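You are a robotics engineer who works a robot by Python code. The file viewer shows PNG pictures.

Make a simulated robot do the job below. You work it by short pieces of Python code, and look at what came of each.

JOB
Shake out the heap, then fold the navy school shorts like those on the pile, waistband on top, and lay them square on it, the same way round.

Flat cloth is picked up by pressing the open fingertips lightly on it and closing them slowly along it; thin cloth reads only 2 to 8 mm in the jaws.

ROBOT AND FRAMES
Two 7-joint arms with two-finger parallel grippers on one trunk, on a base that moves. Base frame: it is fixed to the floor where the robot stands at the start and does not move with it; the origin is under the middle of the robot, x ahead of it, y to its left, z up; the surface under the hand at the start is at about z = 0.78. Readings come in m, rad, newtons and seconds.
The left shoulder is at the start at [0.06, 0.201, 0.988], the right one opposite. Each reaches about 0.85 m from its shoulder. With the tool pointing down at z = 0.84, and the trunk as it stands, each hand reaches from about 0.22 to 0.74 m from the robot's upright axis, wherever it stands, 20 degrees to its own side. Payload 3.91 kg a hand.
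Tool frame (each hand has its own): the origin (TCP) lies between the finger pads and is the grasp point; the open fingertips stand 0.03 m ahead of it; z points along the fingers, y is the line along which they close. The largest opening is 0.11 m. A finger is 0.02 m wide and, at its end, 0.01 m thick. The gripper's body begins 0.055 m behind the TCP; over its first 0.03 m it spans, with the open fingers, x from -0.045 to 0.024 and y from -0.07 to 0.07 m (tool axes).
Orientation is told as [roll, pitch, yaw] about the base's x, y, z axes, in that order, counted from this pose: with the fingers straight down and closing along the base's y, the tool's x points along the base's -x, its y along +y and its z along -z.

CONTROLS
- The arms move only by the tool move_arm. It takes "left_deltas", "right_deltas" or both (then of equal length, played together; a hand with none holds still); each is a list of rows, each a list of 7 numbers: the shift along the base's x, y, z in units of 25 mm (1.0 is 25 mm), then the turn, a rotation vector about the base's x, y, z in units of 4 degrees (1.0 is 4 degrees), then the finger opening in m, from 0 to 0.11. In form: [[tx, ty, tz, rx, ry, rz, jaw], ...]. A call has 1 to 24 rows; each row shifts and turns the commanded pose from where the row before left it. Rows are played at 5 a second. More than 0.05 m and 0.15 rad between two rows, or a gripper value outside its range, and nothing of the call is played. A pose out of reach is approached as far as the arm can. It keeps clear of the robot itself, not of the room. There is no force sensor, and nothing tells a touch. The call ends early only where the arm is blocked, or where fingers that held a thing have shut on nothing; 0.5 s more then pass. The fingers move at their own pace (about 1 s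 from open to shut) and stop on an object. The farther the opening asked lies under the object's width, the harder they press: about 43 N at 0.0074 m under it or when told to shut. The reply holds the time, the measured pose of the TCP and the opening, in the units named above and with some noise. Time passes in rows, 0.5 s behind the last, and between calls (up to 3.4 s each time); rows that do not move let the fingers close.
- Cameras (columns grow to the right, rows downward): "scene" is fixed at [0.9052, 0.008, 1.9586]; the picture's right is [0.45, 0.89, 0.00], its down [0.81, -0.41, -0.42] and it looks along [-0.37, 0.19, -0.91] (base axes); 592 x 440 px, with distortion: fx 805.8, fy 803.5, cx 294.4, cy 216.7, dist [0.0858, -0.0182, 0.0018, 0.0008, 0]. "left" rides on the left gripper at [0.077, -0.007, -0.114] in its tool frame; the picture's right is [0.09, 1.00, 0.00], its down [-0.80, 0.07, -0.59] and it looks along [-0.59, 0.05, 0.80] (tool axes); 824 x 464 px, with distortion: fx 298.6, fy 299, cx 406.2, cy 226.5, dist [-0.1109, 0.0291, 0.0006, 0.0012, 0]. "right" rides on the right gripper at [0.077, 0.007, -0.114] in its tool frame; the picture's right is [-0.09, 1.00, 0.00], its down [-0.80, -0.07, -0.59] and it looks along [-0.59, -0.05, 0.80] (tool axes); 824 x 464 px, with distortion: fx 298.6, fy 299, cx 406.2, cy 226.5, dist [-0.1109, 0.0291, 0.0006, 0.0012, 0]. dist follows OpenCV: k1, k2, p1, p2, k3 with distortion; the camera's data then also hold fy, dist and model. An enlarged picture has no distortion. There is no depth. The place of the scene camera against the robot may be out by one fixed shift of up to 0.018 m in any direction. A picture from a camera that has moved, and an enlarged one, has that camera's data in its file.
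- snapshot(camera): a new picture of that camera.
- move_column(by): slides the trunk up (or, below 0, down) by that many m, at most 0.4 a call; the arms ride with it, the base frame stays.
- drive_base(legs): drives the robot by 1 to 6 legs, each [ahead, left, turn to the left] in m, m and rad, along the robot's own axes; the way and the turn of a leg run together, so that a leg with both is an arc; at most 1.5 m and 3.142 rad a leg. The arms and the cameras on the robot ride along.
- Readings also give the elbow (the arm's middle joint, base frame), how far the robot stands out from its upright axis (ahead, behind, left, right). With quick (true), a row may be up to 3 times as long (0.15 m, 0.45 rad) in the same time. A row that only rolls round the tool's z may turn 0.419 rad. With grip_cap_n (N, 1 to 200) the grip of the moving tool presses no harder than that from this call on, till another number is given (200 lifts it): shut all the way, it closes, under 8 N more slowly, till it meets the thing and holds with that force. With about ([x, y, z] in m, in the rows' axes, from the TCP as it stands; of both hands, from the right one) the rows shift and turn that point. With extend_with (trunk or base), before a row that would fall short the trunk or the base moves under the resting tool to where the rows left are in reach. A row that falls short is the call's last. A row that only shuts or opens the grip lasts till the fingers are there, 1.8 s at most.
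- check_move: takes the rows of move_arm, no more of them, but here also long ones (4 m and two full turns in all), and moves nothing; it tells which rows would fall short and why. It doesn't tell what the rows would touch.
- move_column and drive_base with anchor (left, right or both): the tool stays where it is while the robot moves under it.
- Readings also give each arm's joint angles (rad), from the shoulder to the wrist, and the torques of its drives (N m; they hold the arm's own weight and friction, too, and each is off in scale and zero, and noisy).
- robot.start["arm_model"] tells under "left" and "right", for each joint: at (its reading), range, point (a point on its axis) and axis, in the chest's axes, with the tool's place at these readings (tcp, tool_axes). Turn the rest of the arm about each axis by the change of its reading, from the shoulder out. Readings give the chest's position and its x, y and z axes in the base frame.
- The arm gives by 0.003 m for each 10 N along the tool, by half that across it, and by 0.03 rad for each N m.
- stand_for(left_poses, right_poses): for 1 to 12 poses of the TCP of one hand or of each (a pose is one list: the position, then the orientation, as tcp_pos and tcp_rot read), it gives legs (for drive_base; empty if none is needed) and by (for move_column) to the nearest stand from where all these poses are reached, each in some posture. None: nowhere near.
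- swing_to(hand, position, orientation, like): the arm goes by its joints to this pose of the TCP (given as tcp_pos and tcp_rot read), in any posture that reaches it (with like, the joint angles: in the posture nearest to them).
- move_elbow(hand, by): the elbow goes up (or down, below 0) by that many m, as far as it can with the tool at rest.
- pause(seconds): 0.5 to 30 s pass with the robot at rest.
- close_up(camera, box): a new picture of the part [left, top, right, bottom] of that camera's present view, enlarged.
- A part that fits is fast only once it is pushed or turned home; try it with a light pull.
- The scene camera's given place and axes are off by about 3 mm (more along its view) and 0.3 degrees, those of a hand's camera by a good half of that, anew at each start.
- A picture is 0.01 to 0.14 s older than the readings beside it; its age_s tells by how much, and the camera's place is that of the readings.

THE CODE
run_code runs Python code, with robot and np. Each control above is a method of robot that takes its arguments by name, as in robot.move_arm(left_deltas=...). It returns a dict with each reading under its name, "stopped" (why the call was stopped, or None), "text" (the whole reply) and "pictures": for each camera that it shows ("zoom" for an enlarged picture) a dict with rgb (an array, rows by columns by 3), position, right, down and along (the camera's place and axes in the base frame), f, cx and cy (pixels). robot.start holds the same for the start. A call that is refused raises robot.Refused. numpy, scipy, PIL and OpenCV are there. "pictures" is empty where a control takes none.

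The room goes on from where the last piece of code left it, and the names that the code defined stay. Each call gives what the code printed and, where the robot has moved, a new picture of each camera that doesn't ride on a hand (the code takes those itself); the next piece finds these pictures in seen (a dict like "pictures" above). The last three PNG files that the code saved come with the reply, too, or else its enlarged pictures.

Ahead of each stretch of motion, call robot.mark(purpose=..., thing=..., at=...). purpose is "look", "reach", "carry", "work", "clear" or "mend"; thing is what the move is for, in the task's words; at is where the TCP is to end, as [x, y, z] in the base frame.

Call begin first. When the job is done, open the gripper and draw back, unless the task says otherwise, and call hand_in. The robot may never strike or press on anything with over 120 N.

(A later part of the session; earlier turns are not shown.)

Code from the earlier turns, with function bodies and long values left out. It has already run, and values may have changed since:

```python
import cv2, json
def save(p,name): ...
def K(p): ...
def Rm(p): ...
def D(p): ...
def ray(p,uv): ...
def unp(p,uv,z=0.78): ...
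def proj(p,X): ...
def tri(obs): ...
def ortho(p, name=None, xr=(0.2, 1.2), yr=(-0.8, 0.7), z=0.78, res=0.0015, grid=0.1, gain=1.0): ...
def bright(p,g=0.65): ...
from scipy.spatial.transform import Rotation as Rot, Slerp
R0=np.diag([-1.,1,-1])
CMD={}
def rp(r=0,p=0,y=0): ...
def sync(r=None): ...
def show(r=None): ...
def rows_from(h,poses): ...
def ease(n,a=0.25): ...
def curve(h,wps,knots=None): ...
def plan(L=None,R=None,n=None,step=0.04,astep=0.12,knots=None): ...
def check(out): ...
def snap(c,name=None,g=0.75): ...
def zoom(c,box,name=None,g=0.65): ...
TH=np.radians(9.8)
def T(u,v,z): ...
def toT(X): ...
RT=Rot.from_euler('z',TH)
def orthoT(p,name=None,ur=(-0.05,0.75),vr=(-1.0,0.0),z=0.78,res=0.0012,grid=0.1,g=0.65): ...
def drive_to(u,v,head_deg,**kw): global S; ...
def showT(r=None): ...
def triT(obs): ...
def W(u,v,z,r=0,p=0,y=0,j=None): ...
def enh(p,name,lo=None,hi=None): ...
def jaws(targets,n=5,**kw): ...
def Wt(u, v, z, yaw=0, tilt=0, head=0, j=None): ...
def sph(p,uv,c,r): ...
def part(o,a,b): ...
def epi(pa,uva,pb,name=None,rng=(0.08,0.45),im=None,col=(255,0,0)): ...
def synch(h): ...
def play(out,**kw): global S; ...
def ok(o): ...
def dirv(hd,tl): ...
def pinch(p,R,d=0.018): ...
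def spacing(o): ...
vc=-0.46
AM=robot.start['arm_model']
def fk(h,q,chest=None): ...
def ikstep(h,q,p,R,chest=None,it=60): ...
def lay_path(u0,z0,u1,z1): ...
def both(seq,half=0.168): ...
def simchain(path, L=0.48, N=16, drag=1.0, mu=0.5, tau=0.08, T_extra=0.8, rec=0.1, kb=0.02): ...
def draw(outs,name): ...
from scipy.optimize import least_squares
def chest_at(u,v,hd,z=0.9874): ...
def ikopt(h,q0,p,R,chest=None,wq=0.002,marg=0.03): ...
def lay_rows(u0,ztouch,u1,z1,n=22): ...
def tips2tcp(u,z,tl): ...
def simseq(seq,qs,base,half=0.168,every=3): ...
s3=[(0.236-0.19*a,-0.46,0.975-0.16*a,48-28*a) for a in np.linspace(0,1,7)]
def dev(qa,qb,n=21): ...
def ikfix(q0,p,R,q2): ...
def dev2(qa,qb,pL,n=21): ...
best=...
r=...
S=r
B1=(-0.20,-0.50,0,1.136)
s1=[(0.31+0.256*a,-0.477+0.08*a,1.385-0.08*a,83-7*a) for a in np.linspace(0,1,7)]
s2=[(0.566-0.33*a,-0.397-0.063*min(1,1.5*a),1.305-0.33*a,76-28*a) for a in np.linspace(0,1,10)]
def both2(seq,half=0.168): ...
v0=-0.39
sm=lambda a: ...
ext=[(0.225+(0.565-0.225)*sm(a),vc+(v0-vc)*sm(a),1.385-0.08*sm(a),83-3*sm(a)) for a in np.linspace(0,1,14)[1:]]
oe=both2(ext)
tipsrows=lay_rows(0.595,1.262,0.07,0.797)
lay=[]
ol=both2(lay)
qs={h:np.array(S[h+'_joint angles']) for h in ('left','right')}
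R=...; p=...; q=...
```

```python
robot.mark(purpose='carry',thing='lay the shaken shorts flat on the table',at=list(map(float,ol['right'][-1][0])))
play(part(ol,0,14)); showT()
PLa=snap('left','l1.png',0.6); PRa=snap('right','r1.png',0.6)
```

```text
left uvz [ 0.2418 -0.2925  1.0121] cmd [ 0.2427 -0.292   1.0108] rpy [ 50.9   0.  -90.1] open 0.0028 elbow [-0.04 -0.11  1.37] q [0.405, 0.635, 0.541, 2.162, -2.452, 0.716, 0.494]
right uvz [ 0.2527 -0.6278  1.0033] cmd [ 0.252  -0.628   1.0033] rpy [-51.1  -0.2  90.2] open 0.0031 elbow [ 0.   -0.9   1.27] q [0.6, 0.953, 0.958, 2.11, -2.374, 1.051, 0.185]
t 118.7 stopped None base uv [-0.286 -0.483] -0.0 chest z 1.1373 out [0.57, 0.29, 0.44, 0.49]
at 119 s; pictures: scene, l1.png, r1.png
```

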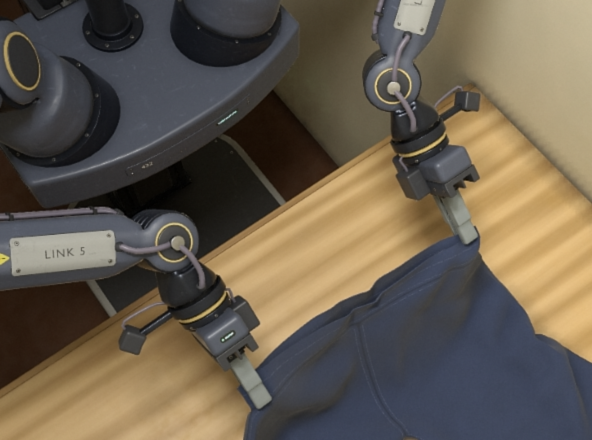

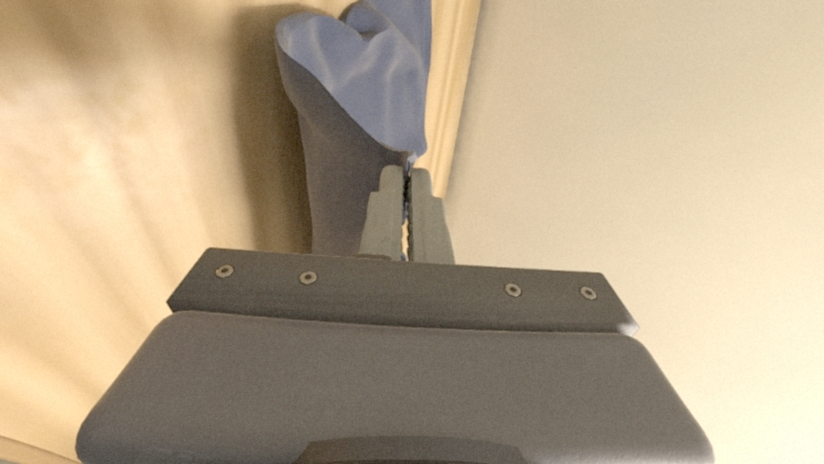

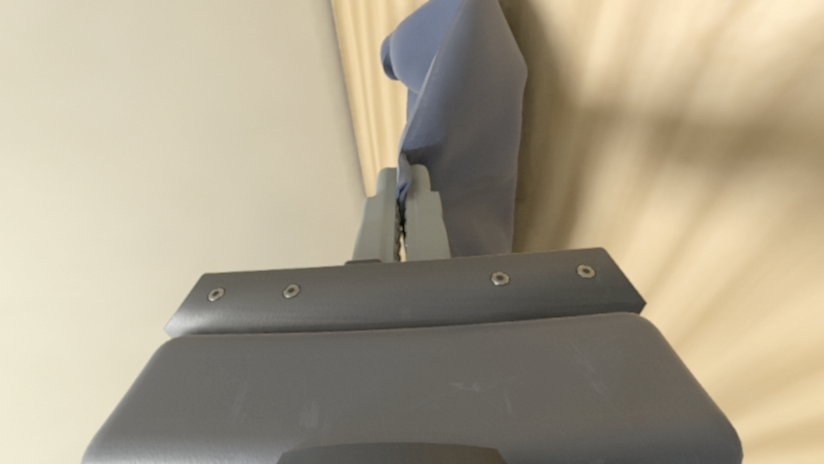

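```python
def elbow_to(h,q,dz):
    t0,Rt,pts,_=fk(h,q); z=pts[3][2]+dz; rg=np.array(AM[h]['range'])
    def f(x):
        t,Rc,p,_=fk(h,x); return np.r_[t0-t,0.3*Rot.from_matrix(Rt@Rc.T).as_rotvec(),p[3][2]-z,0.001*(x-q)]
    return least_squares(f,q,bounds=(rg[:,0],rg[:,1])).x
for dz in (0,0.02,0.035):
    q=elbow_to('left',np.array(S['left_joint angles']),dz); print(dz,q.round(2),toT(fk('left',q)[2][3]).round(3))
    for p,R,j in ol['left'][14:]:
        q,e=ikstep('left',q,p,R)
    print('   end',q.round(2),round(e,4),toT(fk('left',q)[2][3]).round(3))
```

```text
0 [ 0.4   0.64  0.54  2.16 -2.45  0.72  0.49] [-0.041 -0.113  1.366]
   end [ 0.52  1.05  0.36  2.44 -2.63  0.97  0.63] 0.0 [ 0.029 -0.085  1.245]
0.02 [ 0.24  0.59  0.34  2.16 -2.51  0.65  0.64] [-0.042 -0.142  1.386]
   end [ 0.38  1.01  0.22  2.44 -2.69  0.9   0.78] 0.0 [ 0.041 -0.118  1.269]
0.035 [ 0.07  0.57  0.13  2.16 -2.59  0.59  0.79] [-0.044 -0.171  1.401]
   end [ 0.24  0.99  0.08  2.44 -2.76  0.85  0.94] 0.0 [ 0.05  -0.154  1.288]
at 119 s; pictures: none, as the robot has not moved
```

```python
robot.mark(purpose='carry',thing='lay the shaken shorts flat on the table',at=list(map(float,ol['right'][-1][0])))
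r=robot.move_elbow(hand='left',by=0.027); S=r; showT()
rest=part(ol,14,None)
if toT(S['left_elbow'])[1]<-0.135 and ok(rest): play(rest)
showT()
PLa=snap('left','l1.png',0.6); PRa=snap('right','r1.png',0.6)
orthoT(snap('scene'),'o1.png',ur=(-0.05,0.65),vr=(-0.9,0.0),res=0.001)
```

```text
left uvz [ 0.2418 -0.293   1.0123] cmd [ 0.2427 -0.292   1.0108] rpy [ 51.    0.  -90.1] open 0.0028 elbow [-0.04 -0.15  1.39] q [0.211, 0.588, 0.304, 2.162, -2.529, 0.637, 0.665]
right uvz [ 0.2526 -0.6281  1.0035] cmd [ 0.252  -0.628   1.0033] rpy [-51.1  -0.3  90.2] open 0.0031 elbow [ 0.   -0.9   1.27] q [0.6, 0.955, 0.958, 2.11, -2.377, 1.051, 0.185]
t 119.9 stopped None base uv [-0.286 -0.483] -0.0 chest z 1.1379 out [0.57, 0.29, 0.4, 0.49]
every row is in reach
left uvz [ 0.0518 -0.2919  0.8362] cmd [ 0.0523 -0.292   0.8351] rpy [ 24.8   0.2 -90. ] open 0.0028 elbow [ 0.04 -0.13  1.27] q [0.347, 1.0, 0.201, 2.449, -2.683, 0.894, 0.81]
right uvz [ 0.0571 -0.628   0.825 ] cmd [ 0.0573 -0.628   0.8242] rpy [-24.8  -0.1  89.8] open 0.0031 elbow [ 0.03 -0.9   1.15] q [0.668, 1.316, 0.648, 2.395, -2.508, 1.255, 0.393]
t 122.6 stopped None base uv [-0.286 -0.483] -0.0 chest z 1.1367 out [0.4, 0.29, 0.43, 0.5]
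at 123 s; pictures: scene, l1.png, r1.png, o1.png
```

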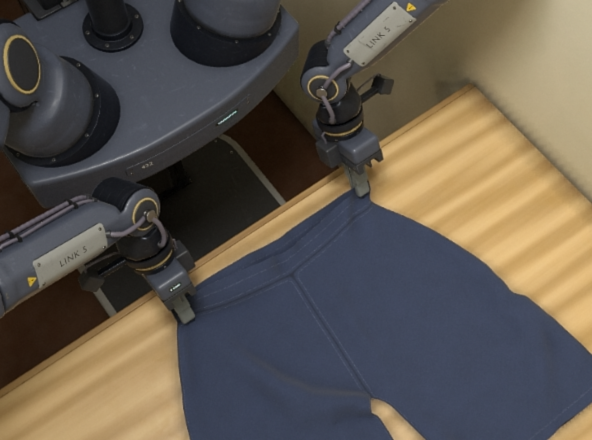

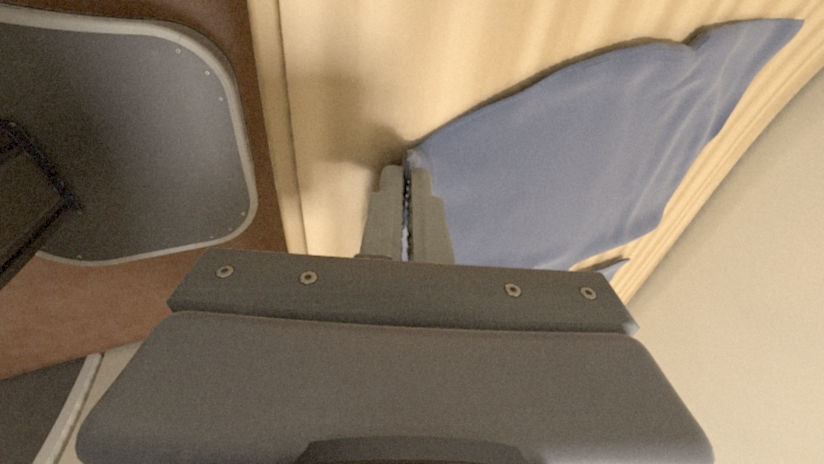

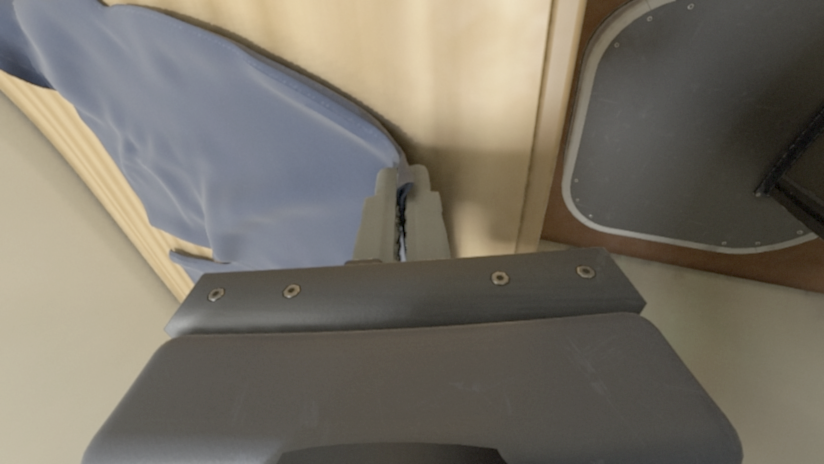

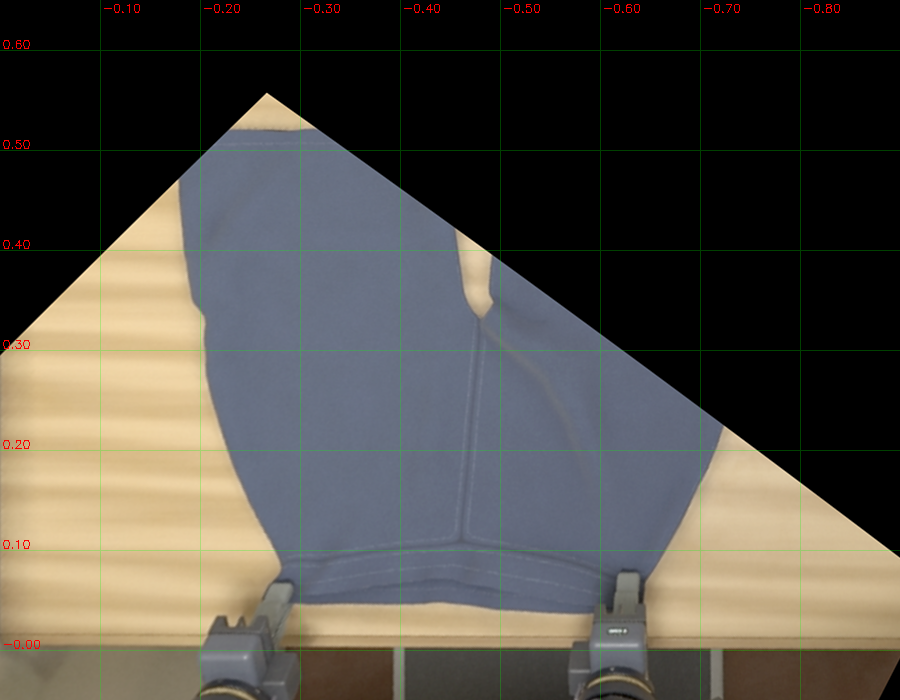

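```python
p0,Rr0,_=CMD['right']
gR=Wt(0.24,-0.62,1.06,180,42,0,0.06)
o=plan(R=[Wt(0.04,-0.628,0.885,90,22,0,0.035),Wt(0.12,-0.63,1.0,125,30,0,0.05),gR],step=0.04,astep=0.14)
o['right']=[(p0,Rr0,0.015),(p0,Rr0,0.03),(p0,Rr0,0.035)]+[(p,R,max(j,0.035)) for p,R,j in o['right']]
print(len(o['right']))
robot.mark(purpose='reach',thing='outer hem corner of the left leg',at=list(map(float,T(0.49,-0.19,0.81))))
if ok(o): play(o)
showT()
PRb=snap('right','r1.png',0.6)
orthoT(PRb,'o1.png',ur=(0.0,0.7),vr=(-1.0,-0.1),res=0.001,z=0.785)
orthoT(snap('scene'),'o2.png',ur=(0.0,0.7),vr=(-1.0,-0.1),res=0.001,z=0.785)
```

```text
19
every row is in reach
left uvz [ 0.0518 -0.2919  0.8362] cmd [ 0.0523 -0.292   0.8351] rpy [ 24.8   0.2 -90. ] open 0.0028 elbow [ 0.04 -0.13  1.27] q [0.349, 1.004, 0.199, 2.449, -2.684, 0.895, 0.81]
right uvz [ 0.2397 -0.6191  1.0604] cmd [ 0.24 -0.62  1.06] rpy [   0.2   41.9 -179.7] open 0.0592 elbow [-0.04 -0.86  1.35] q [0.478, 0.682, 0.948, 2.04, -1.84, 0.904, -1.618]
t 127.2 stopped None base uv [-0.286 -0.483] -0.0 chest z 1.1373 out [0.55, 0.29, 0.43, 0.46]
at 127 s; pictures: scene, r1.png, o1.png, o2.png
```

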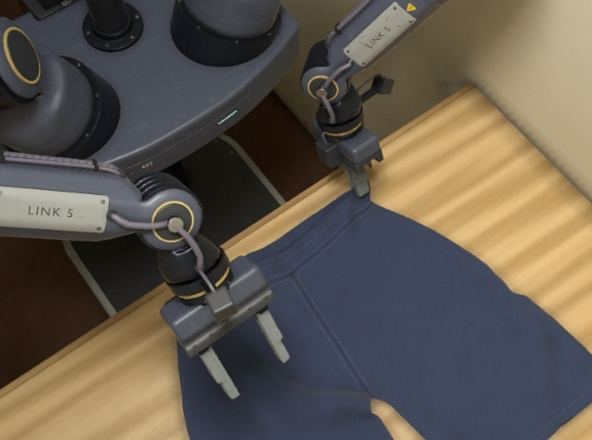

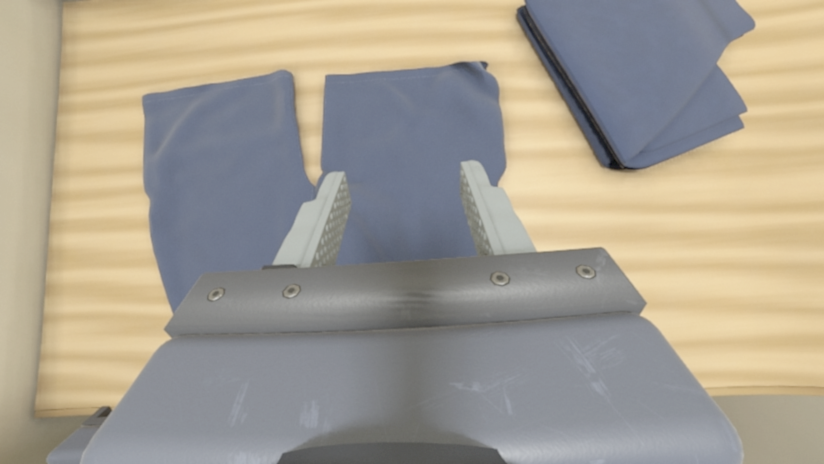

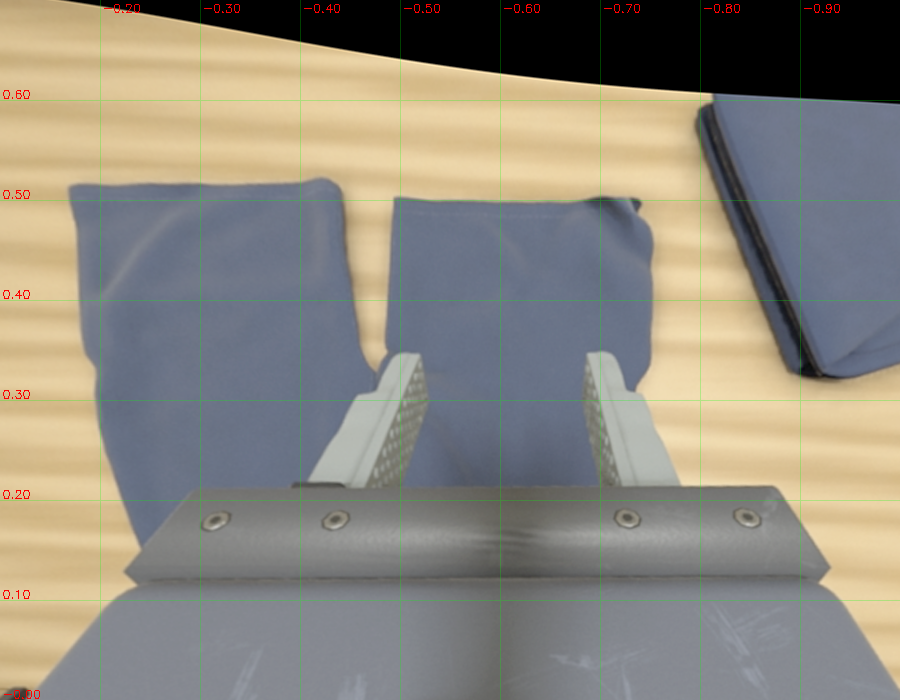

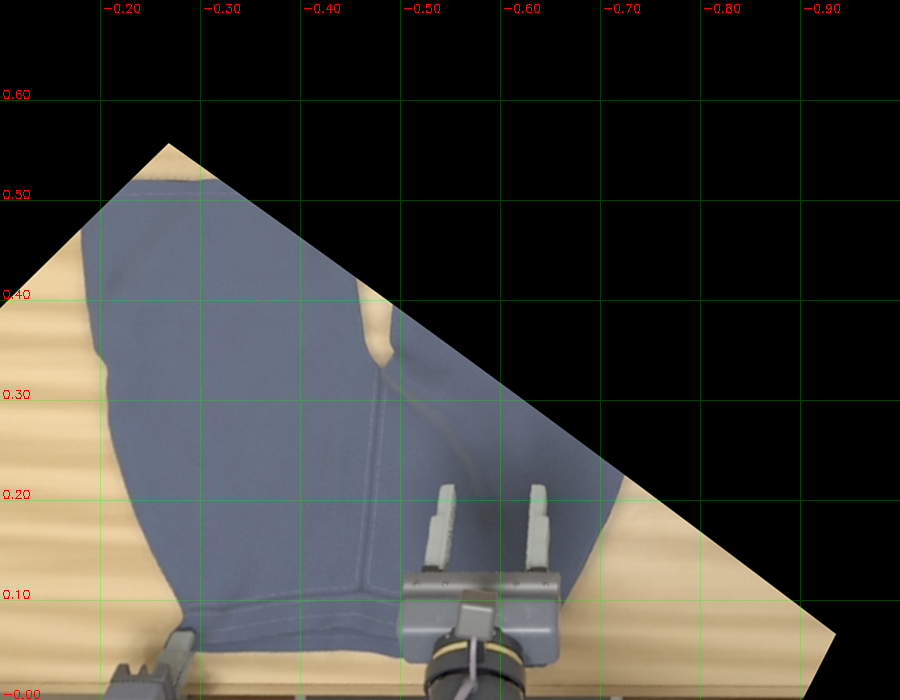

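```python
ZRb1=zoom('right',[400,40,540,140],'z1.png',0.55)
ZRb2=zoom('right',[120,50,340,210],'z2.png',0.55)
ZRb3=zoom('right',[300,40,540,200],'z3.png',0.55)
```

```text
at 127 s; pictures: z1.png, z2.png, z3.png
```

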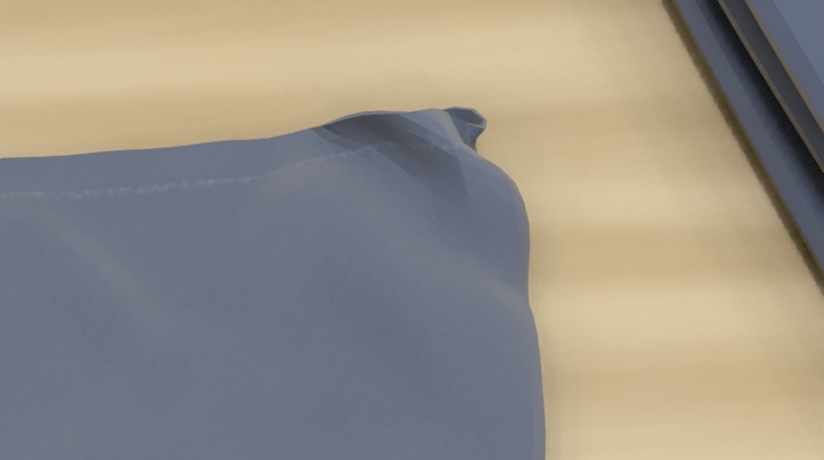

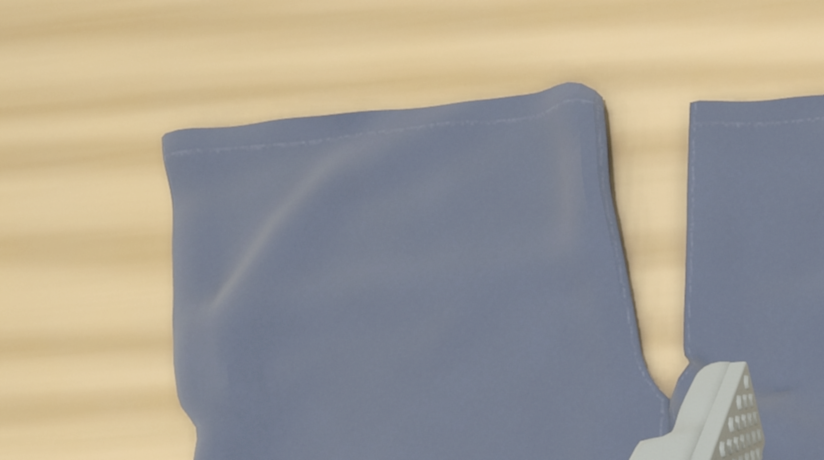

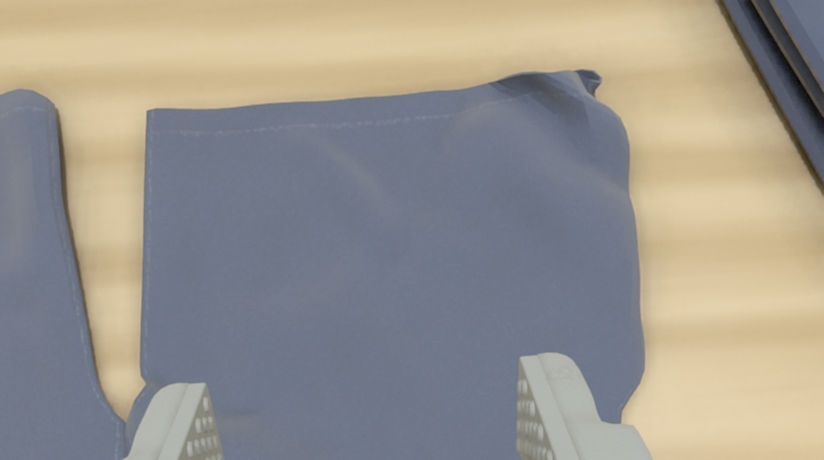

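```python
def basenow():
    b=S['robot x, y, heading']; t=toT([b[0],b[1],0]); return np.array([t[0],t[1],np.degrees(b[2]-TH),S['chest position'][2]])
def simbase(qs,poses,b0,b1,n=8,verbose=True):
    qs=dict(qs)
    for h in poses:
        q=qs[h]; vm=-9
        for a in np.linspace(0,1,n+1)[1:]:
            ch=chest_at(*(np.array(b0)+(np.array(b1)-b0)*a)); q,e=ikstep(h,q,poses[h][0],poses[h][1],ch); el=toT(fk(h,q,ch)[2][3]); vm=max(vm,el[1])
        qs[h]=q
        if verbose: print('base move',h,q.round(2),round(e,4),'elbow',el.round(2),'max v',round(vm,3))
    return qs
def links(h,q,ch):
    t,Rc,p,_=fk(h,q,ch); cam=t+Rc@np.array([0.077,0,-0.114])
    return [(p[1],p[3],0.062),(p[3],p[5],0.05),(p[5],t-Rc[:,2]*0.07,0.05),(t-Rc[:,2]*0.07-Rc[:,1]*0.05,t-Rc[:,2]*0.07+Rc[:,1]*0.05,0.035),(cam,cam,0.03),(t-Rc[:,2]*0.05,t+Rc[:,2]*0.02,0.015),(p[0],p[1],0.08)]
def segd(a,b):
    s=np.linspace(0,1,12)[:,None]; A=a[0]+(a[1]-a[0])*s; B=b[0]+(b[1]-b[0])*s
    return np.linalg.norm(A[:,None]-B[None],axis=2).min()-a[2]-b[2]
def simpath(qs,o,b,every=4,verbose=True):
    qs=dict(qs); ch=chest_at(*b); n=len(next(iter(o.values()))); worst=(9,None); emax=0; vmax=-9; vmin=9
    for k in range(n):
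        for h in o:
            qs[h],e=ikstep(h,qs[h],o[h][k][0],o[h][k][1],ch); emax=max(emax,e)
        Lk=links('left',qs['left'],ch); Rk=links('right',qs['right'],ch)
        d=min((segd(a,b_),i,j) for i,a in enumerate(Lk) for j,b_ in enumerate(Rk) if not(i==6 and j==6))
        if d[0]<worst[0]: worst=(round(d[0],3),k,d[1:])
        vmax=max(vmax,toT(Lk[0][1])[1]); vmin=min(vmin,toT(Rk[0][1])[1])
        if verbose and (k%every==0 or k==n-1): print(k,[(h,qs[h].round(2).tolist()) for h in o])
    print('max err',round(emax,4),'arm gap',worst,'left elbow v max',round(vmax,3),'right elbow v min',round(vmin,3))
    return qs
def planfrom(st,**kw):
    old={h:CMD[h] for h in CMD}
    for h in st: CMD[h]=list(st[h])
    try: return plan(**kw)
    finally: CMD.update(old)
def ride(pose,b0,b1):
    c0,R0_=chest_at(*b0); c1,R1_=chest_at(*b1); Rr=Rot.from_matrix(R1_@R0_.T)
    return (c1+Rr.apply(pose[0]-c0),Rr*pose[1],pose[2])
b0=basenow(); qs0={h:np.array(S[h+'_joint angles']) for h in ('left','right')}
for b1 in ([-0.25,-0.46,22,b0[3]],[-0.23,-0.48,20,b0[3]],[-0.22,-0.50,25,b0[3]]):
    print(b1)
    qs=simbase(qs0,{'left':CMD['left']},b0,b1)
    st={'right':ride(CMD['right'],b0,b1)}; print(toT(st['right'][0]).round(2))
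    for tl,hd in ((45,10),(40,25)):
        tp=T(0.495,-0.195,0.786); R_=Wt(0,0,0,180+hd,tl,hd)[1]; g=(tp+R_.apply([0,0,0.03]),R_,0.06)
        o=planfrom(st,R=[g]); q2=simpath(qs,o,b1,every=99)
```

```text
[-0.25, -0.46, 22, np.float64(1.1373)]
base move left [-0.04  1.17  0.31  2.3  -2.47  0.85  0.64] 0.0 elbow [ 0.   -0.1   1.27] max v -0.104
[ 0.29 -0.39  1.06]
0 [('right', [0.44, 0.74, 0.91, 2.0, -1.88, 0.92, -1.6])]
11 [('right', [-0.06, 1.8, 0.71, 0.47, -2.03, 0.75, -1.84])]
max err 0.0001 arm gap (np.float64(0.124), 11, (3, 1)) left elbow v max -0.104 right elbow v min -0.713
0 [('right', [0.45, 0.74, 0.92, 2.0, -1.88, 0.91, -1.61])]
11 [('right', [0.03, 1.74, 0.76, 0.54, -1.8, 0.63, -2.29])]
max err 0.0002 arm gap (np.float64(0.158), 11, (3, 1)) left elbow v max -0.104 right elbow v min -0.714
[-0.23, -0.48, 20, np.float64(1.1373)]
base move left [ 0.07  1.14  0.27  2.39 -2.59  0.89  0.68] 0.0 elbow [ 0.02 -0.1   1.26] max v -0.103
[ 0.31 -0.43  1.06]
0 [('right', [0.44, 0.75, 0.92, 2.0, -1.88, 0.93, -1.59])]
11 [('right', [-0.16, 1.86, 0.74, 0.39, -2.01, 0.77, -1.87])]
max err 0.0002 arm gap (np.float64(0.122), 11, (3, 1)) left elbow v max -0.103 right elbow v min -0.745
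0 [('right', [0.44, 0.74, 0.92, 2.0, -1.88, 0.92, -1.61])]
11 [('right', [-0.06, 1.79, 0.78, 0.49, -1.81, 0.65, -2.28])]
max err 0.0002 arm gap (np.float64(0.16), 11, (3, 1)) left elbow v max -0.103 right elbow v min -0.746
[-0.22, -0.5, 25, np.float64(1.1373)]
base move left [ 0.05  1.13  0.26  2.37 -2.61  0.83  0.62] 0.0 elbow [-0.   -0.11  1.27] max v -0.105
[ 0.32 -0.4   1.06]
0 [('right', [0.44, 0.74, 0.91, 2.0, -1.88, 0.93, -1.59])]
11 [('right', [-0.07, 1.79, 0.7, 0.53, -2.07, 0.82, -1.73])]
max err 0.0002 arm gap (np.float64(0.141), 11, (3, 1)) left elbow v max -0.105 right elbow v min -0.732
0 [('right', [0.45, 0.74, 0.92, 2.0, -1.88, 0.92, -1.61])]
11 [('right', [0.03, 1.72, 0.73, 0.63, -1.89, 0.68, -2.11])]
max err 0.0002 arm gap (np.float64(0.176), 11, (3, 1)) left elbow v max -0.105 right elbow v min -0.733
at 127 s; pictures: none, as the robot has not moved
```

```python
ZT=0.779
def tipW(u,v,z,R,j=0.0): return (T(u,v,z)+R.apply([0,0,0.03]),R,j)
def RW(yaw,tilt,head,side=0):
    # side>0: fingers also lean toward +v (turn about the table's u axis)
    return RT*rp(side,0,0)*RT.inv()*Wt(0,0,0,yaw,tilt,head)[1]
def prof(s):
    tri_=1-np.sqrt((2*s-1)**2+0.012); t0=1-np.sqrt(1.012); tri_=(tri_-t0)/(1-np.sqrt(0.012)-t0)
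    return 0.75*tri_+0.25*np.sqrt(max(0,1-(2*s-1)**2))
def fold1(s,L0,L1,R0_,R1,HL=0.135,HR=0.232):
    a=np.array(L0)+(np.array(L1)-L0)*s; a[2]+=HL*prof(s)
    b=np.array(R0_)+(np.array(R1)-R0_)*s; b[2]+=HR*prof(s)
    ss=s*s*(3-2*s)*0.5+0.5*s
    Lp=tipW(*a,RW(-90-180*ss,25,0))
    hd=15-25*s; Rp=tipW(*b,RW(180+hd,38,hd,25*s))
    return Lp,Rp
tipL=toT(CMD['left'][0]+CMD['left'][1].apply([0,0,-0.03])); print(tipL)
args=(tipL,[tipL[0],-0.628,0.812],[0.49,-0.212,0.786],[0.478,-0.70,0.80])
def seg(s0,s1,n): 
    ps=[fold1(s,*args) for s in np.linspace(s0,s1,n+1)[1:]]; return {'left':[p[0] for p in ps],'right':[p[1] for p in ps]}
for b1,b2,sm_ in (([-0.215,-0.51,26],[-0.27,-0.63,8],0.45),([-0.225,-0.50,25],[-0.27,-0.62,10],0.5)):
    b1=b1+[b0[3]]; b2=b2+[b0[3]]; print('=====',b1,b2)
    qs=simbase(qs0,{'left':CMD['left']},b0,b1)
    st={'right':ride(CMD['right'],b0,b1)}
    qs=simpath(qs,planfrom(st,R=[fold1(0,*args)[1]]),b1,every=99)
    qs=simpath(qs,seg(0,sm_,14),b1,every=7)
    m=fold1(sm_,*args); qs=simbase(qs,{'left':m[0],'right':m[1]},b1,b2)
    qs=simpath(qs,seg(sm_,1,16),b2,every=8)
```

```text
[ 0.06492858 -0.292       0.80787569]
===== [-0.215, -0.51, 26, np.float64(1.1373)] [-0.27, -0.63, 8, np.float64(1.1373)]
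base move left [ 0.07  1.11  0.25  2.37 -2.64  0.8   0.61] 0.0 elbow [-0.01 -0.11  1.27] max v -0.107
0 [('right', [0.44, 0.75, 0.91, 1.99, -1.88, 0.92, -1.6])]
10 [('right', [0.01, 1.71, 0.71, 0.64, -1.92, 0.81, -1.91])]
max err 0.0002 arm gap (np.float64(0.173), 10, (3, 1)) left elbow v max -0.107 right elbow v min -0.735
0 [('left', [-0.0, 1.06, 0.26, 2.4, -2.56, 0.78, 0.57]), ('right', [0.06, 1.6, 0.71, 0.81, -1.93, 0.86, -1.84])]
7 [('left', [-0.51, 0.85, 0.22, 2.42, -2.15, 0.62, 0.06]), ('right', [0.32, 1.17, 0.79, 1.36, -1.91, 0.92, -1.64])]
13 [('left', [-0.9, 0.74, 0.13, 2.33, -1.63, 0.49, -0.87]), ('right', [0.55, 0.9, 0.9, 1.58, -1.76, 0.88, -1.66])]
max err 0.0002 arm gap (np.float64(0.069), 13, (3, 6)) left elbow v max -0.124 right elbow v min -0.749
base move left [-0.4   0.46 -0.16  2.5  -2.09  0.34 -0.84] 0.0001 elbow [-0.11 -0.35  1.44] max v -0.321
base move right [-0.25  1.49  0.94  0.5  -1.64  0.99 -2.19] 0.0001 elbow [ 0.13 -0.71  1.19] max v -0.707
0 [('left', [-0.49, 0.46, -0.2, 2.49, -2.02, 0.33, -0.98]), ('right', [-0.2, 1.44, 0.94, 0.6, -1.64, 0.99, -2.14])]
8 [('left', [-0.79, 0.84, -0.19, 2.38, -2.18, 0.42, -1.45]), ('right', [0.21, 1.33, 0.87, 1.1, -1.78, 0.77, -1.8])]
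15 [('left', [-1.0, 1.23, -0.2, 2.15, -2.24, 0.42, -1.71]), ('right', [0.51, 1.46, 0.79, 1.14, -1.94, 0.5, -1.69])]
max err 0.0001 arm gap (np.float64(0.083), 15, (1, 6)) left elbow v max -0.368 right elbow v min -0.945
===== [-0.225, -0.5, 25, np.float64(1.1373)] [-0.27, -0.62, 10, np.float64(1.1373)]
base move left [ 0.05  1.12  0.26  2.35 -2.6   0.81  0.61] 0.0 elbow [-0.01 -0.11  1.27] max v -0.107
0 [('right', [0.44, 0.75, 0.91, 1.99, -1.88, 0.92, -1.6])]
10 [('right', [-0.0, 1.72, 0.72, 0.6, -1.9, 0.8, -1.96])]
max err 0.0002 arm gap (np.float64(0.168), 10, (3, 1)) left elbow v max -0.107 right elbow v min -0.732
0 [('left', [-0.03, 1.06, 0.27, 2.38, -2.52, 0.79, 0.57]), ('right', [0.06, 1.6, 0.72, 0.79, -1.92, 0.84, -1.88])]
7 [('left', [-0.59, 0.84, 0.21, 2.38, -2.03, 0.59, -0.07]), ('right', [0.35, 1.14, 0.8, 1.37, -1.87, 0.9, -1.68])]
13 [('left', [-0.89, 0.77, 0.19, 2.26, -1.52, 0.55, -1.13]), ('right', [0.62, 0.87, 0.93, 1.58, -1.71, 0.84, -1.72])]
max err 0.0002 arm gap (np.float64(0.053), 13, (3, 6)) left elbow v max -0.126 right elbow v min -0.764
base move left [-0.48  0.5  -0.08  2.46 -1.9   0.38 -1.12] 0.0 elbow [-0.11 -0.36  1.44] max v -0.318
base move right [-0.09  1.36  0.92  0.76 -1.65  0.98 -2.06] 0.0002 elbow [ 0.15 -0.75  1.21] max v -0.747
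0 [('left', [-0.52, 0.53, -0.09, 2.45, -1.89, 0.39, -1.2]), ('right', [-0.04, 1.34, 0.92, 0.82, -1.66, 0.97, -2.02])]
8 [('left', [-0.77, 0.88, -0.08, 2.33, -2.06, 0.47, -1.63]), ('right', [0.31, 1.29, 0.86, 1.18, -1.8, 0.74, -1.75])]
15 [('left', [-0.96, 1.23, -0.1, 2.1, -2.1, 0.47, -1.9]), ('right', [0.57, 1.42, 0.78, 1.18, -1.96, 0.48, -1.66])]
max err 0.0001 arm gap (np.float64(0.071), 15, (1, 6)) left elbow v max -0.366 right elbow v min -0.944
at 127 s; pictures: none, as the robot has not moved
```

```python
keepL=list(CMD['left'])
robot.mark(purpose='reach',thing='outer hem corner of the left leg',at=list(map(float,T(0.47,-0.205,0.81))))
r=drive_to(-0.225,-0.505,25,anchor='left'); showT(); print('left drift',(np.array(S['left_tcp_pos'])-keepL[0]).round(4))
PRc=snap('right','r1.png',0.6)
orthoT(PRc,'o1.png',ur=(0.1,0.7),vr=(-0.9,-0.05),res=0.001,z=0.785)
```

```text
leg [ 0.0554237  -0.03550676] 0.4363745796940266
left uvz [ 0.0512 -0.2919  0.8363] cmd [ 0.0512 -0.2919  0.8363] rpy [ 25.1   0.  -90. ] open 0.0028 elbow [-0.01 -0.11  1.27] q [0.056, 1.115, 0.258, 2.367, -2.609, 0.819, 0.616]
right uvz [ 0.3092 -0.408   1.0605] cmd [ 0.3092 -0.408   1.0605] rpy [ 1.00e-01  4.20e+01 -1.55e+02] open 0.0592 elbow [ 0.16 -0.75  1.35] q [0.478, 0.682, 0.948, 2.042, -1.843, 0.904, -1.614]
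t 131.3 stopped None base uv [-0.227 -0.502] 24.7 chest z 1.1375 out [0.55, 0.29, 0.34, 0.46]
left drift [-0.0011 -0.0001  0.0012]
at 131 s; pictures: scene, r1.png, o1.png
```

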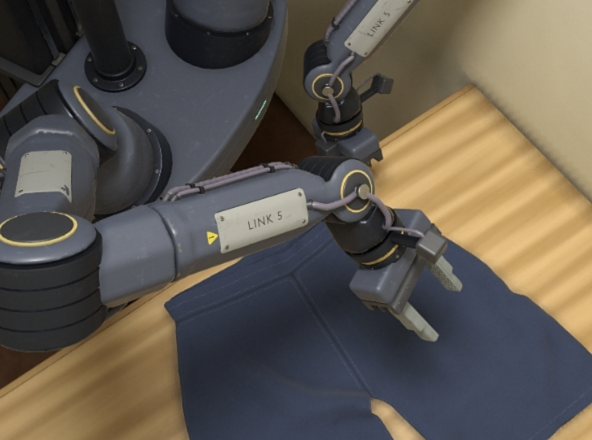

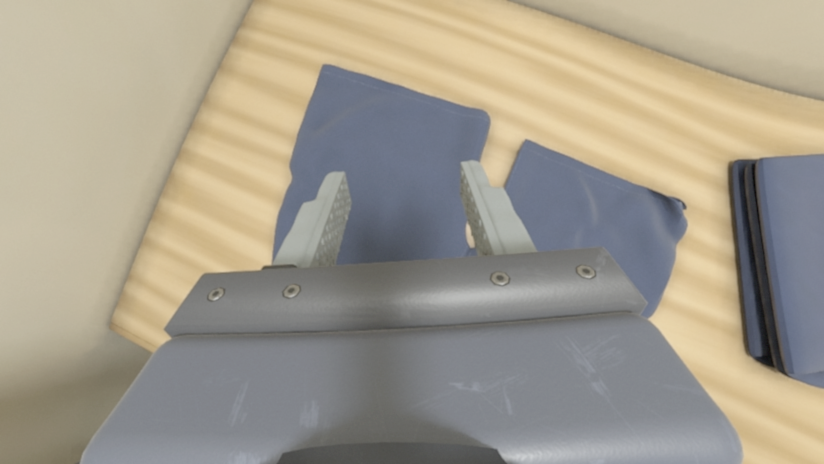

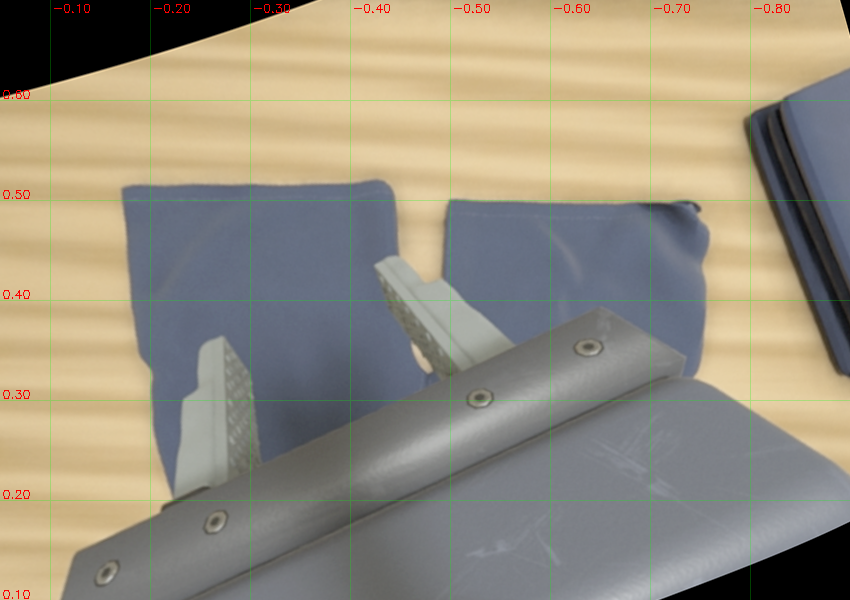

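```python
ZRc1=zoom('right',[630,160,730,250],'z1.png',0.55)
ZRc2=zoom('right',[280,45,400,135],'z2.png',0.55)
ZRc3=zoom('right',[440,95,570,185],'z3.png',0.55)
def patch(p,ur,vr,z,res=0.001):
    im=orthoT(p,None,ur,vr,z,res,grid=0,g=1).astype(np.float32).mean(2); return im-cv2.GaussianBlur(im,(0,0),12)
for nm,ur,vr in (('left hem corner',(0.47,0.55),(-0.22,-0.14)),('right inner hem',(0.46,0.54),(-0.54,-0.46)),('left inner hem',(0.47,0.55),(-0.47,-0.40)),('wood',(0.53,0.60),(-0.75,-0.3))):
    zs=np.arange(0.765,0.815,0.001); c=[]
    for z in zs:
        a=patch(PRb,ur,vr,z); b=patch(PRc,ur,vr,z); c.append((a*b).sum()/np.sqrt((a*a).sum()*(b*b).sum()))
    print(nm,zs[int(np.argmax(c))].round(3),round(max(c),3))
```

```text
left hem corner 0.788 0.966
right inner hem 0.79 0.951
left inner hem 0.787 0.933
wood 0.786 0.99
at 131 s; pictures: z1.png, z2.png, z3.png
```

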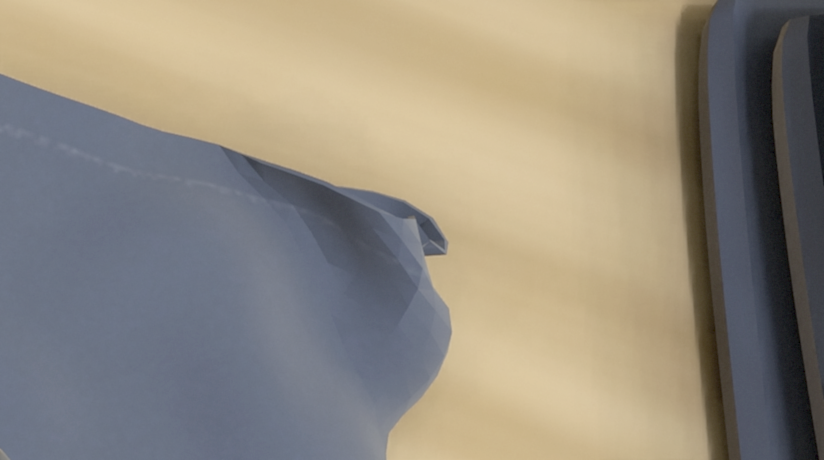

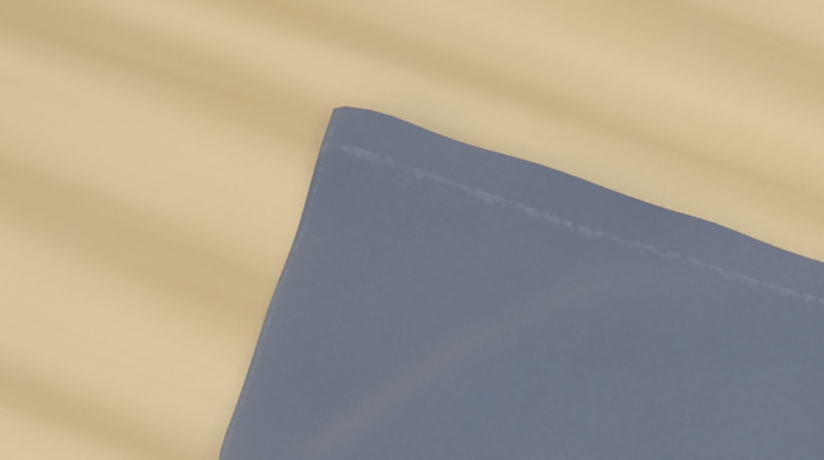

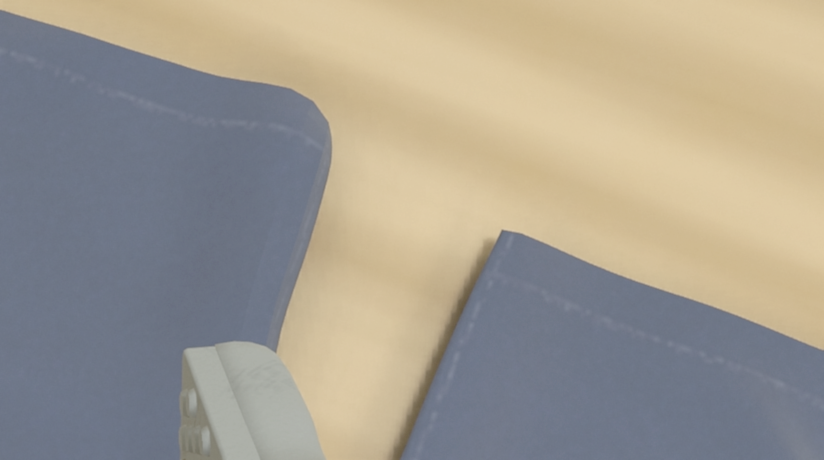

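```python
Rg=RW(195,38,15)
hov=tipW(0.493,-0.206,0.80,Rg,0.04)
o=plan(R=[tipW(0.475,-0.225,0.86,Rg,0.04),hov],step=0.035)
robot.mark(purpose='reach',thing='outer hem corner of the left leg',at=list(map(float,hov[0]-[0,0,0.012])))
if ok(o): play(o)
showT()
def tipnow(h):
    return toT(np.array(S[h+'_tcp_pos'])+Rot.from_euler('xyz',S[h+'_tcp_rot']).apply([0,0,-0.03]))
def tipcmd(h): return toT(CMD[h][0]+CMD[h][1].apply([0,0,-0.03]))
print(tipnow('right'),tipcmd('right'),S['right_joint torques'])
ZRd=zoom('right',[270,70,540,260],'z1.png',0.55)
PRd=snap('right')
for nm,ur,vr in (('left hem corner',(0.495,0.55),(-0.22,-0.14)),('wood',(0.525,0.56),(-0.3,-0.12))):
    zs=np.arange(0.765,0.80,0.001); c=[]
    for z in zs:
        a=patch(PRd,ur,vr,z); b=patch(PRc,ur,vr,z); c.append((a*b).sum()/np.sqrt((a*a).sum()*(b*b).sum()))
    print(nm,zs[int(np.argmax(c))].round(3),round(max(c),3))
```

```text
every row is in reach
left uvz [ 0.0512 -0.2914  0.8362] cmd [ 0.0512 -0.2919  0.8363] rpy [ 25.1   0.  -90. ] open 0.0028 elbow [-0.01 -0.11  1.27] q [0.056, 1.115, 0.258, 2.368, -2.611, 0.822, 0.616]
right uvz [ 0.4745 -0.2114  0.8228] cmd [ 0.4752 -0.2108  0.8236] rpy [   0.2   38.  -165. ] open 0.0412 elbow [ 0.21 -0.5   1.1 ] q [-0.028, 1.703, 0.714, 0.592, -1.859, 0.813, -1.979]
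t 135.1 stopped None base uv [-0.227 -0.502] 24.7 chest z 1.1377 out [0.79, 0.29, 0.34, 0.29]
[ 0.49241714 -0.20669844  0.79915571] [ 0.493 -0.206  0.8  ] [-10.87, -25.36, 3.66, -3.32, -0.73, -0.36, 0.05]
left hem corner 0.787 0.921
wood 0.779 0.962
at 135 s; pictures: scene, z1.png
```

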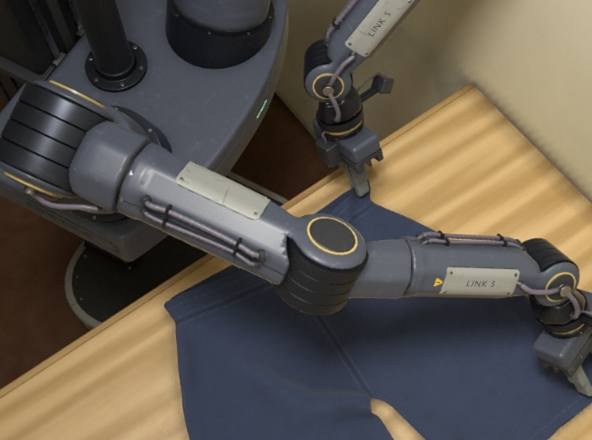

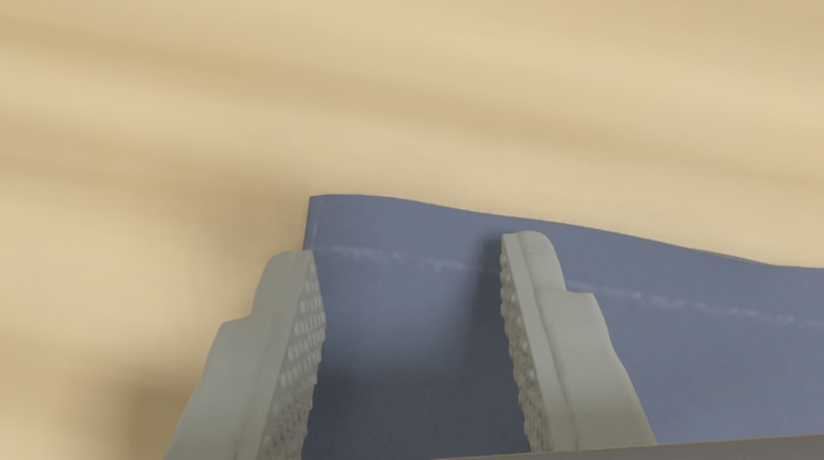

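```python
print(toT(unp(ZRd,[(310,197),(304,245),(500,213)],0.784)).round(4))
Rt=Rg.as_matrix()@R0
for sy in (-1,1): print(sy,toT(CMD['right'][0]+Rt@np.array([-0.01,sy*0.0206,0.03])).round(4))
def press(targets,zlist,thr=0.0012):
    # lowers the tips step by step until the measured pose lags behind the commanded one
    off0={h:tipnow(h)[2]-tipcmd(h)[2] for h in targets}; done={}
    for dz in zlist:
        o={h:[(targets[h][0]+[0,0,dz],targets[h][1],targets[h][2])] for h in targets if h not in done}
        if not o: break
        play(o)
        for h in o:
            lag=tipnow(h)[2]-tipcmd(h)[2]-off0[h]; print(h,round(tipcmd(h)[2],4),round(tipnow(h)[2],4),round(lag,4),S[h+'_joint torques'][:4])
            if lag>thr: done[h]=True
    return done
tg={'right':tipW(0.492,-0.211,0.789,Rg,0.041)}
press(tg,[0,-0.003,-0.006,-0.008],thr=0.0015)
zoom('right',[270,70,540,260],'z1.png',0.55)
```

```text
[[ 0.5113 -0.1737  0.784 ]
 [ 0.4987 -0.1746  0.784 ]
 [ 0.5159 -0.2229  0.784 ]]
-1 [ 0.4801 -0.1881  0.7938]
1 [ 0.4907 -0.2279  0.7938]
right 0.789 0.7888 0.0006 [-10.26, -24.98, 3.42, -3.05]
right 0.786 0.7883 0.0032 [-9.64, -21.12, 2.72, -3.15]
at 136 s; pictures: scene, z1.png
```

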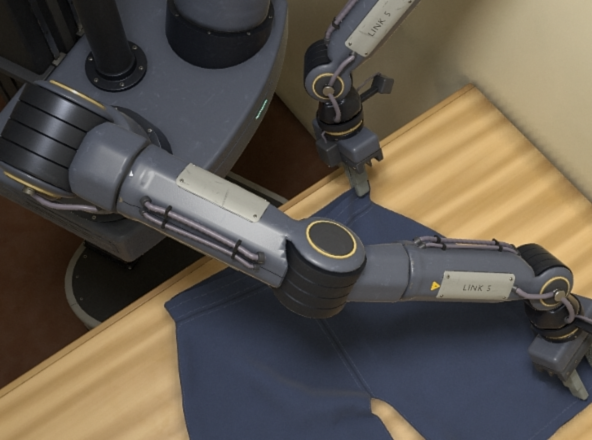

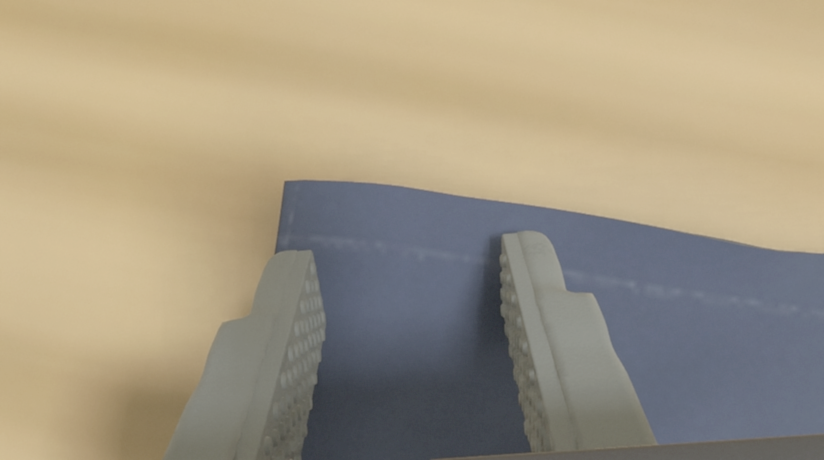

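```python
p0,Rr0,j0=CMD['right']; ydir=Rr0.apply([0,1,0])   # toward the inner finger
print(toT(p0+ydir)-toT(p0))
n=8
o={'right':[(p0+ydir*0.010*min(1,k/n),Rr0,max(0,j0*(1-k/n))) for k in range(1,n+3)]}
play(o); showT(); print(tipnow('right'),tipcmd('right'))
zoom('right',[270,70,540,260],'z1.png',0.55)
zoom('scene',[492,330,592,440],'z2.png',0.5)
```

```text
[ 0.25881905 -0.96592583  0.        ]
left uvz [ 0.051  -0.2912  0.8362] cmd [ 0.0512 -0.2919  0.8363] rpy [ 25.1   0.  -90. ] open 0.0028 elbow [-0.01 -0.11  1.27] q [0.056, 1.115, 0.258, 2.367, -2.609, 0.82, 0.616]
right uvz [ 0.4757 -0.2236  0.812 ] cmd [ 0.4767 -0.2254  0.8096] rpy [  -0.3   38.5 -165. ] open 0.0059 elbow [ 0.21 -0.51  1.1 ] q [0.009, 1.691, 0.681, 0.648, -1.883, 0.778, -1.93]
t 138.2 stopped None base uv [-0.227 -0.502] 24.7 chest z 1.1378 out [0.78, 0.29, 0.34, 0.29]
[ 0.49367989 -0.21865384  0.78852295] [ 0.49458819 -0.22065926  0.786     ]
at 138 s; pictures: scene, z1.png, z2.png
```

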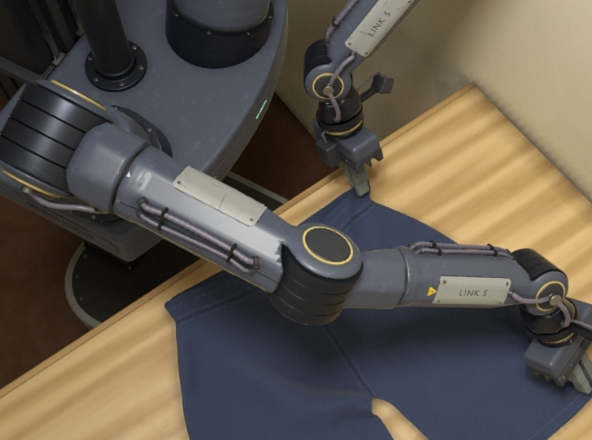

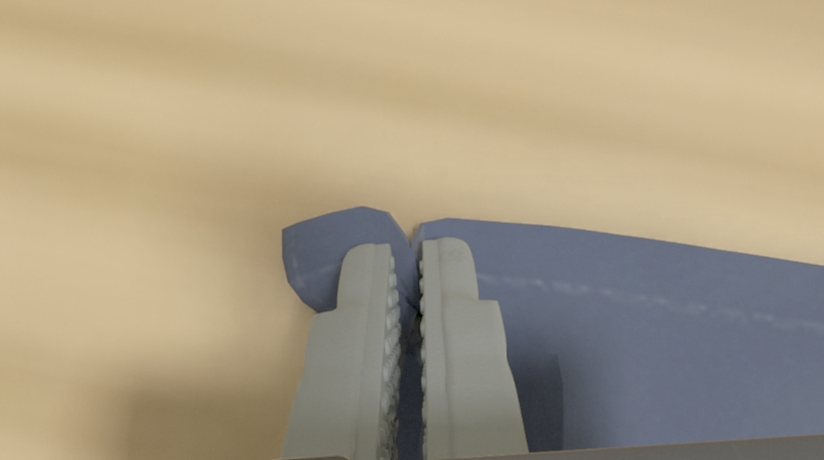

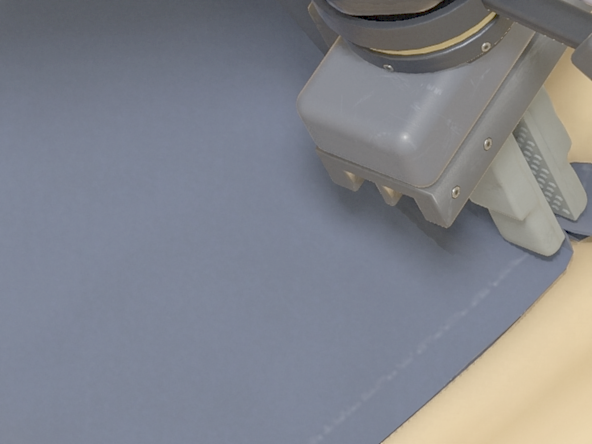

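```python
tipL=tipcmd('left'); tipR_=tipnow('right')
args=(tipL,[tipL[0],-0.628,0.812],[tipR_[0],tipR_[1],0.789],[0.478,-0.70,0.803])
def segs(ss):
    ps=[fold1(s,*args) for s in ss]; return {'left':[p[0] for p in ps],'right':[p[1] for p in ps]}
o=segs(0.48*ease(16))
rw=np.array(rows_from('left',o['left'])); print(np.linalg.norm(rw[:,3:6],axis=1).max()*4,np.linalg.norm(np.array(rows_from('right',o['right']))[:,:3],axis=1).max()*25)
robot.mark(purpose='work',thing='fold the shorts in half lengthwise',at=list(map(float,fold1(1,*args)[1][0])))
if ok(o): play(o)
showT()
snap('left','l1.png',0.6); snap('right','r1.png',0.6)
```

```text
7.966938818718959 26.790660327124655
every row is in reach
left uvz [ 0.0517 -0.453   0.9717] cmd [ 0.0512 -0.4532  0.9719] rpy [   2.2   24.9 -174.9] open 0.0028 elbow [-0.08 -0.3   1.43] q [-0.85, 0.759, 0.22, 2.286, -1.553, 0.564, -1.037]
right uvz [ 0.4669 -0.4553  1.0489] cmd [ 0.4677 -0.4556  1.0492] rpy [-15.3  37.7 173.8] open 0.0025 elbow [ 0.19 -0.76  1.3 ] q [0.578, 0.86, 0.906, 1.566, -1.7, 0.84, -1.721]
t 142.6 stopped None base uv [-0.227 -0.502] 24.7 chest z 1.1374 out [0.68, 0.29, 0.3, 0.49]
at 143 s; pictures: scene, l1.png, r1.png
```

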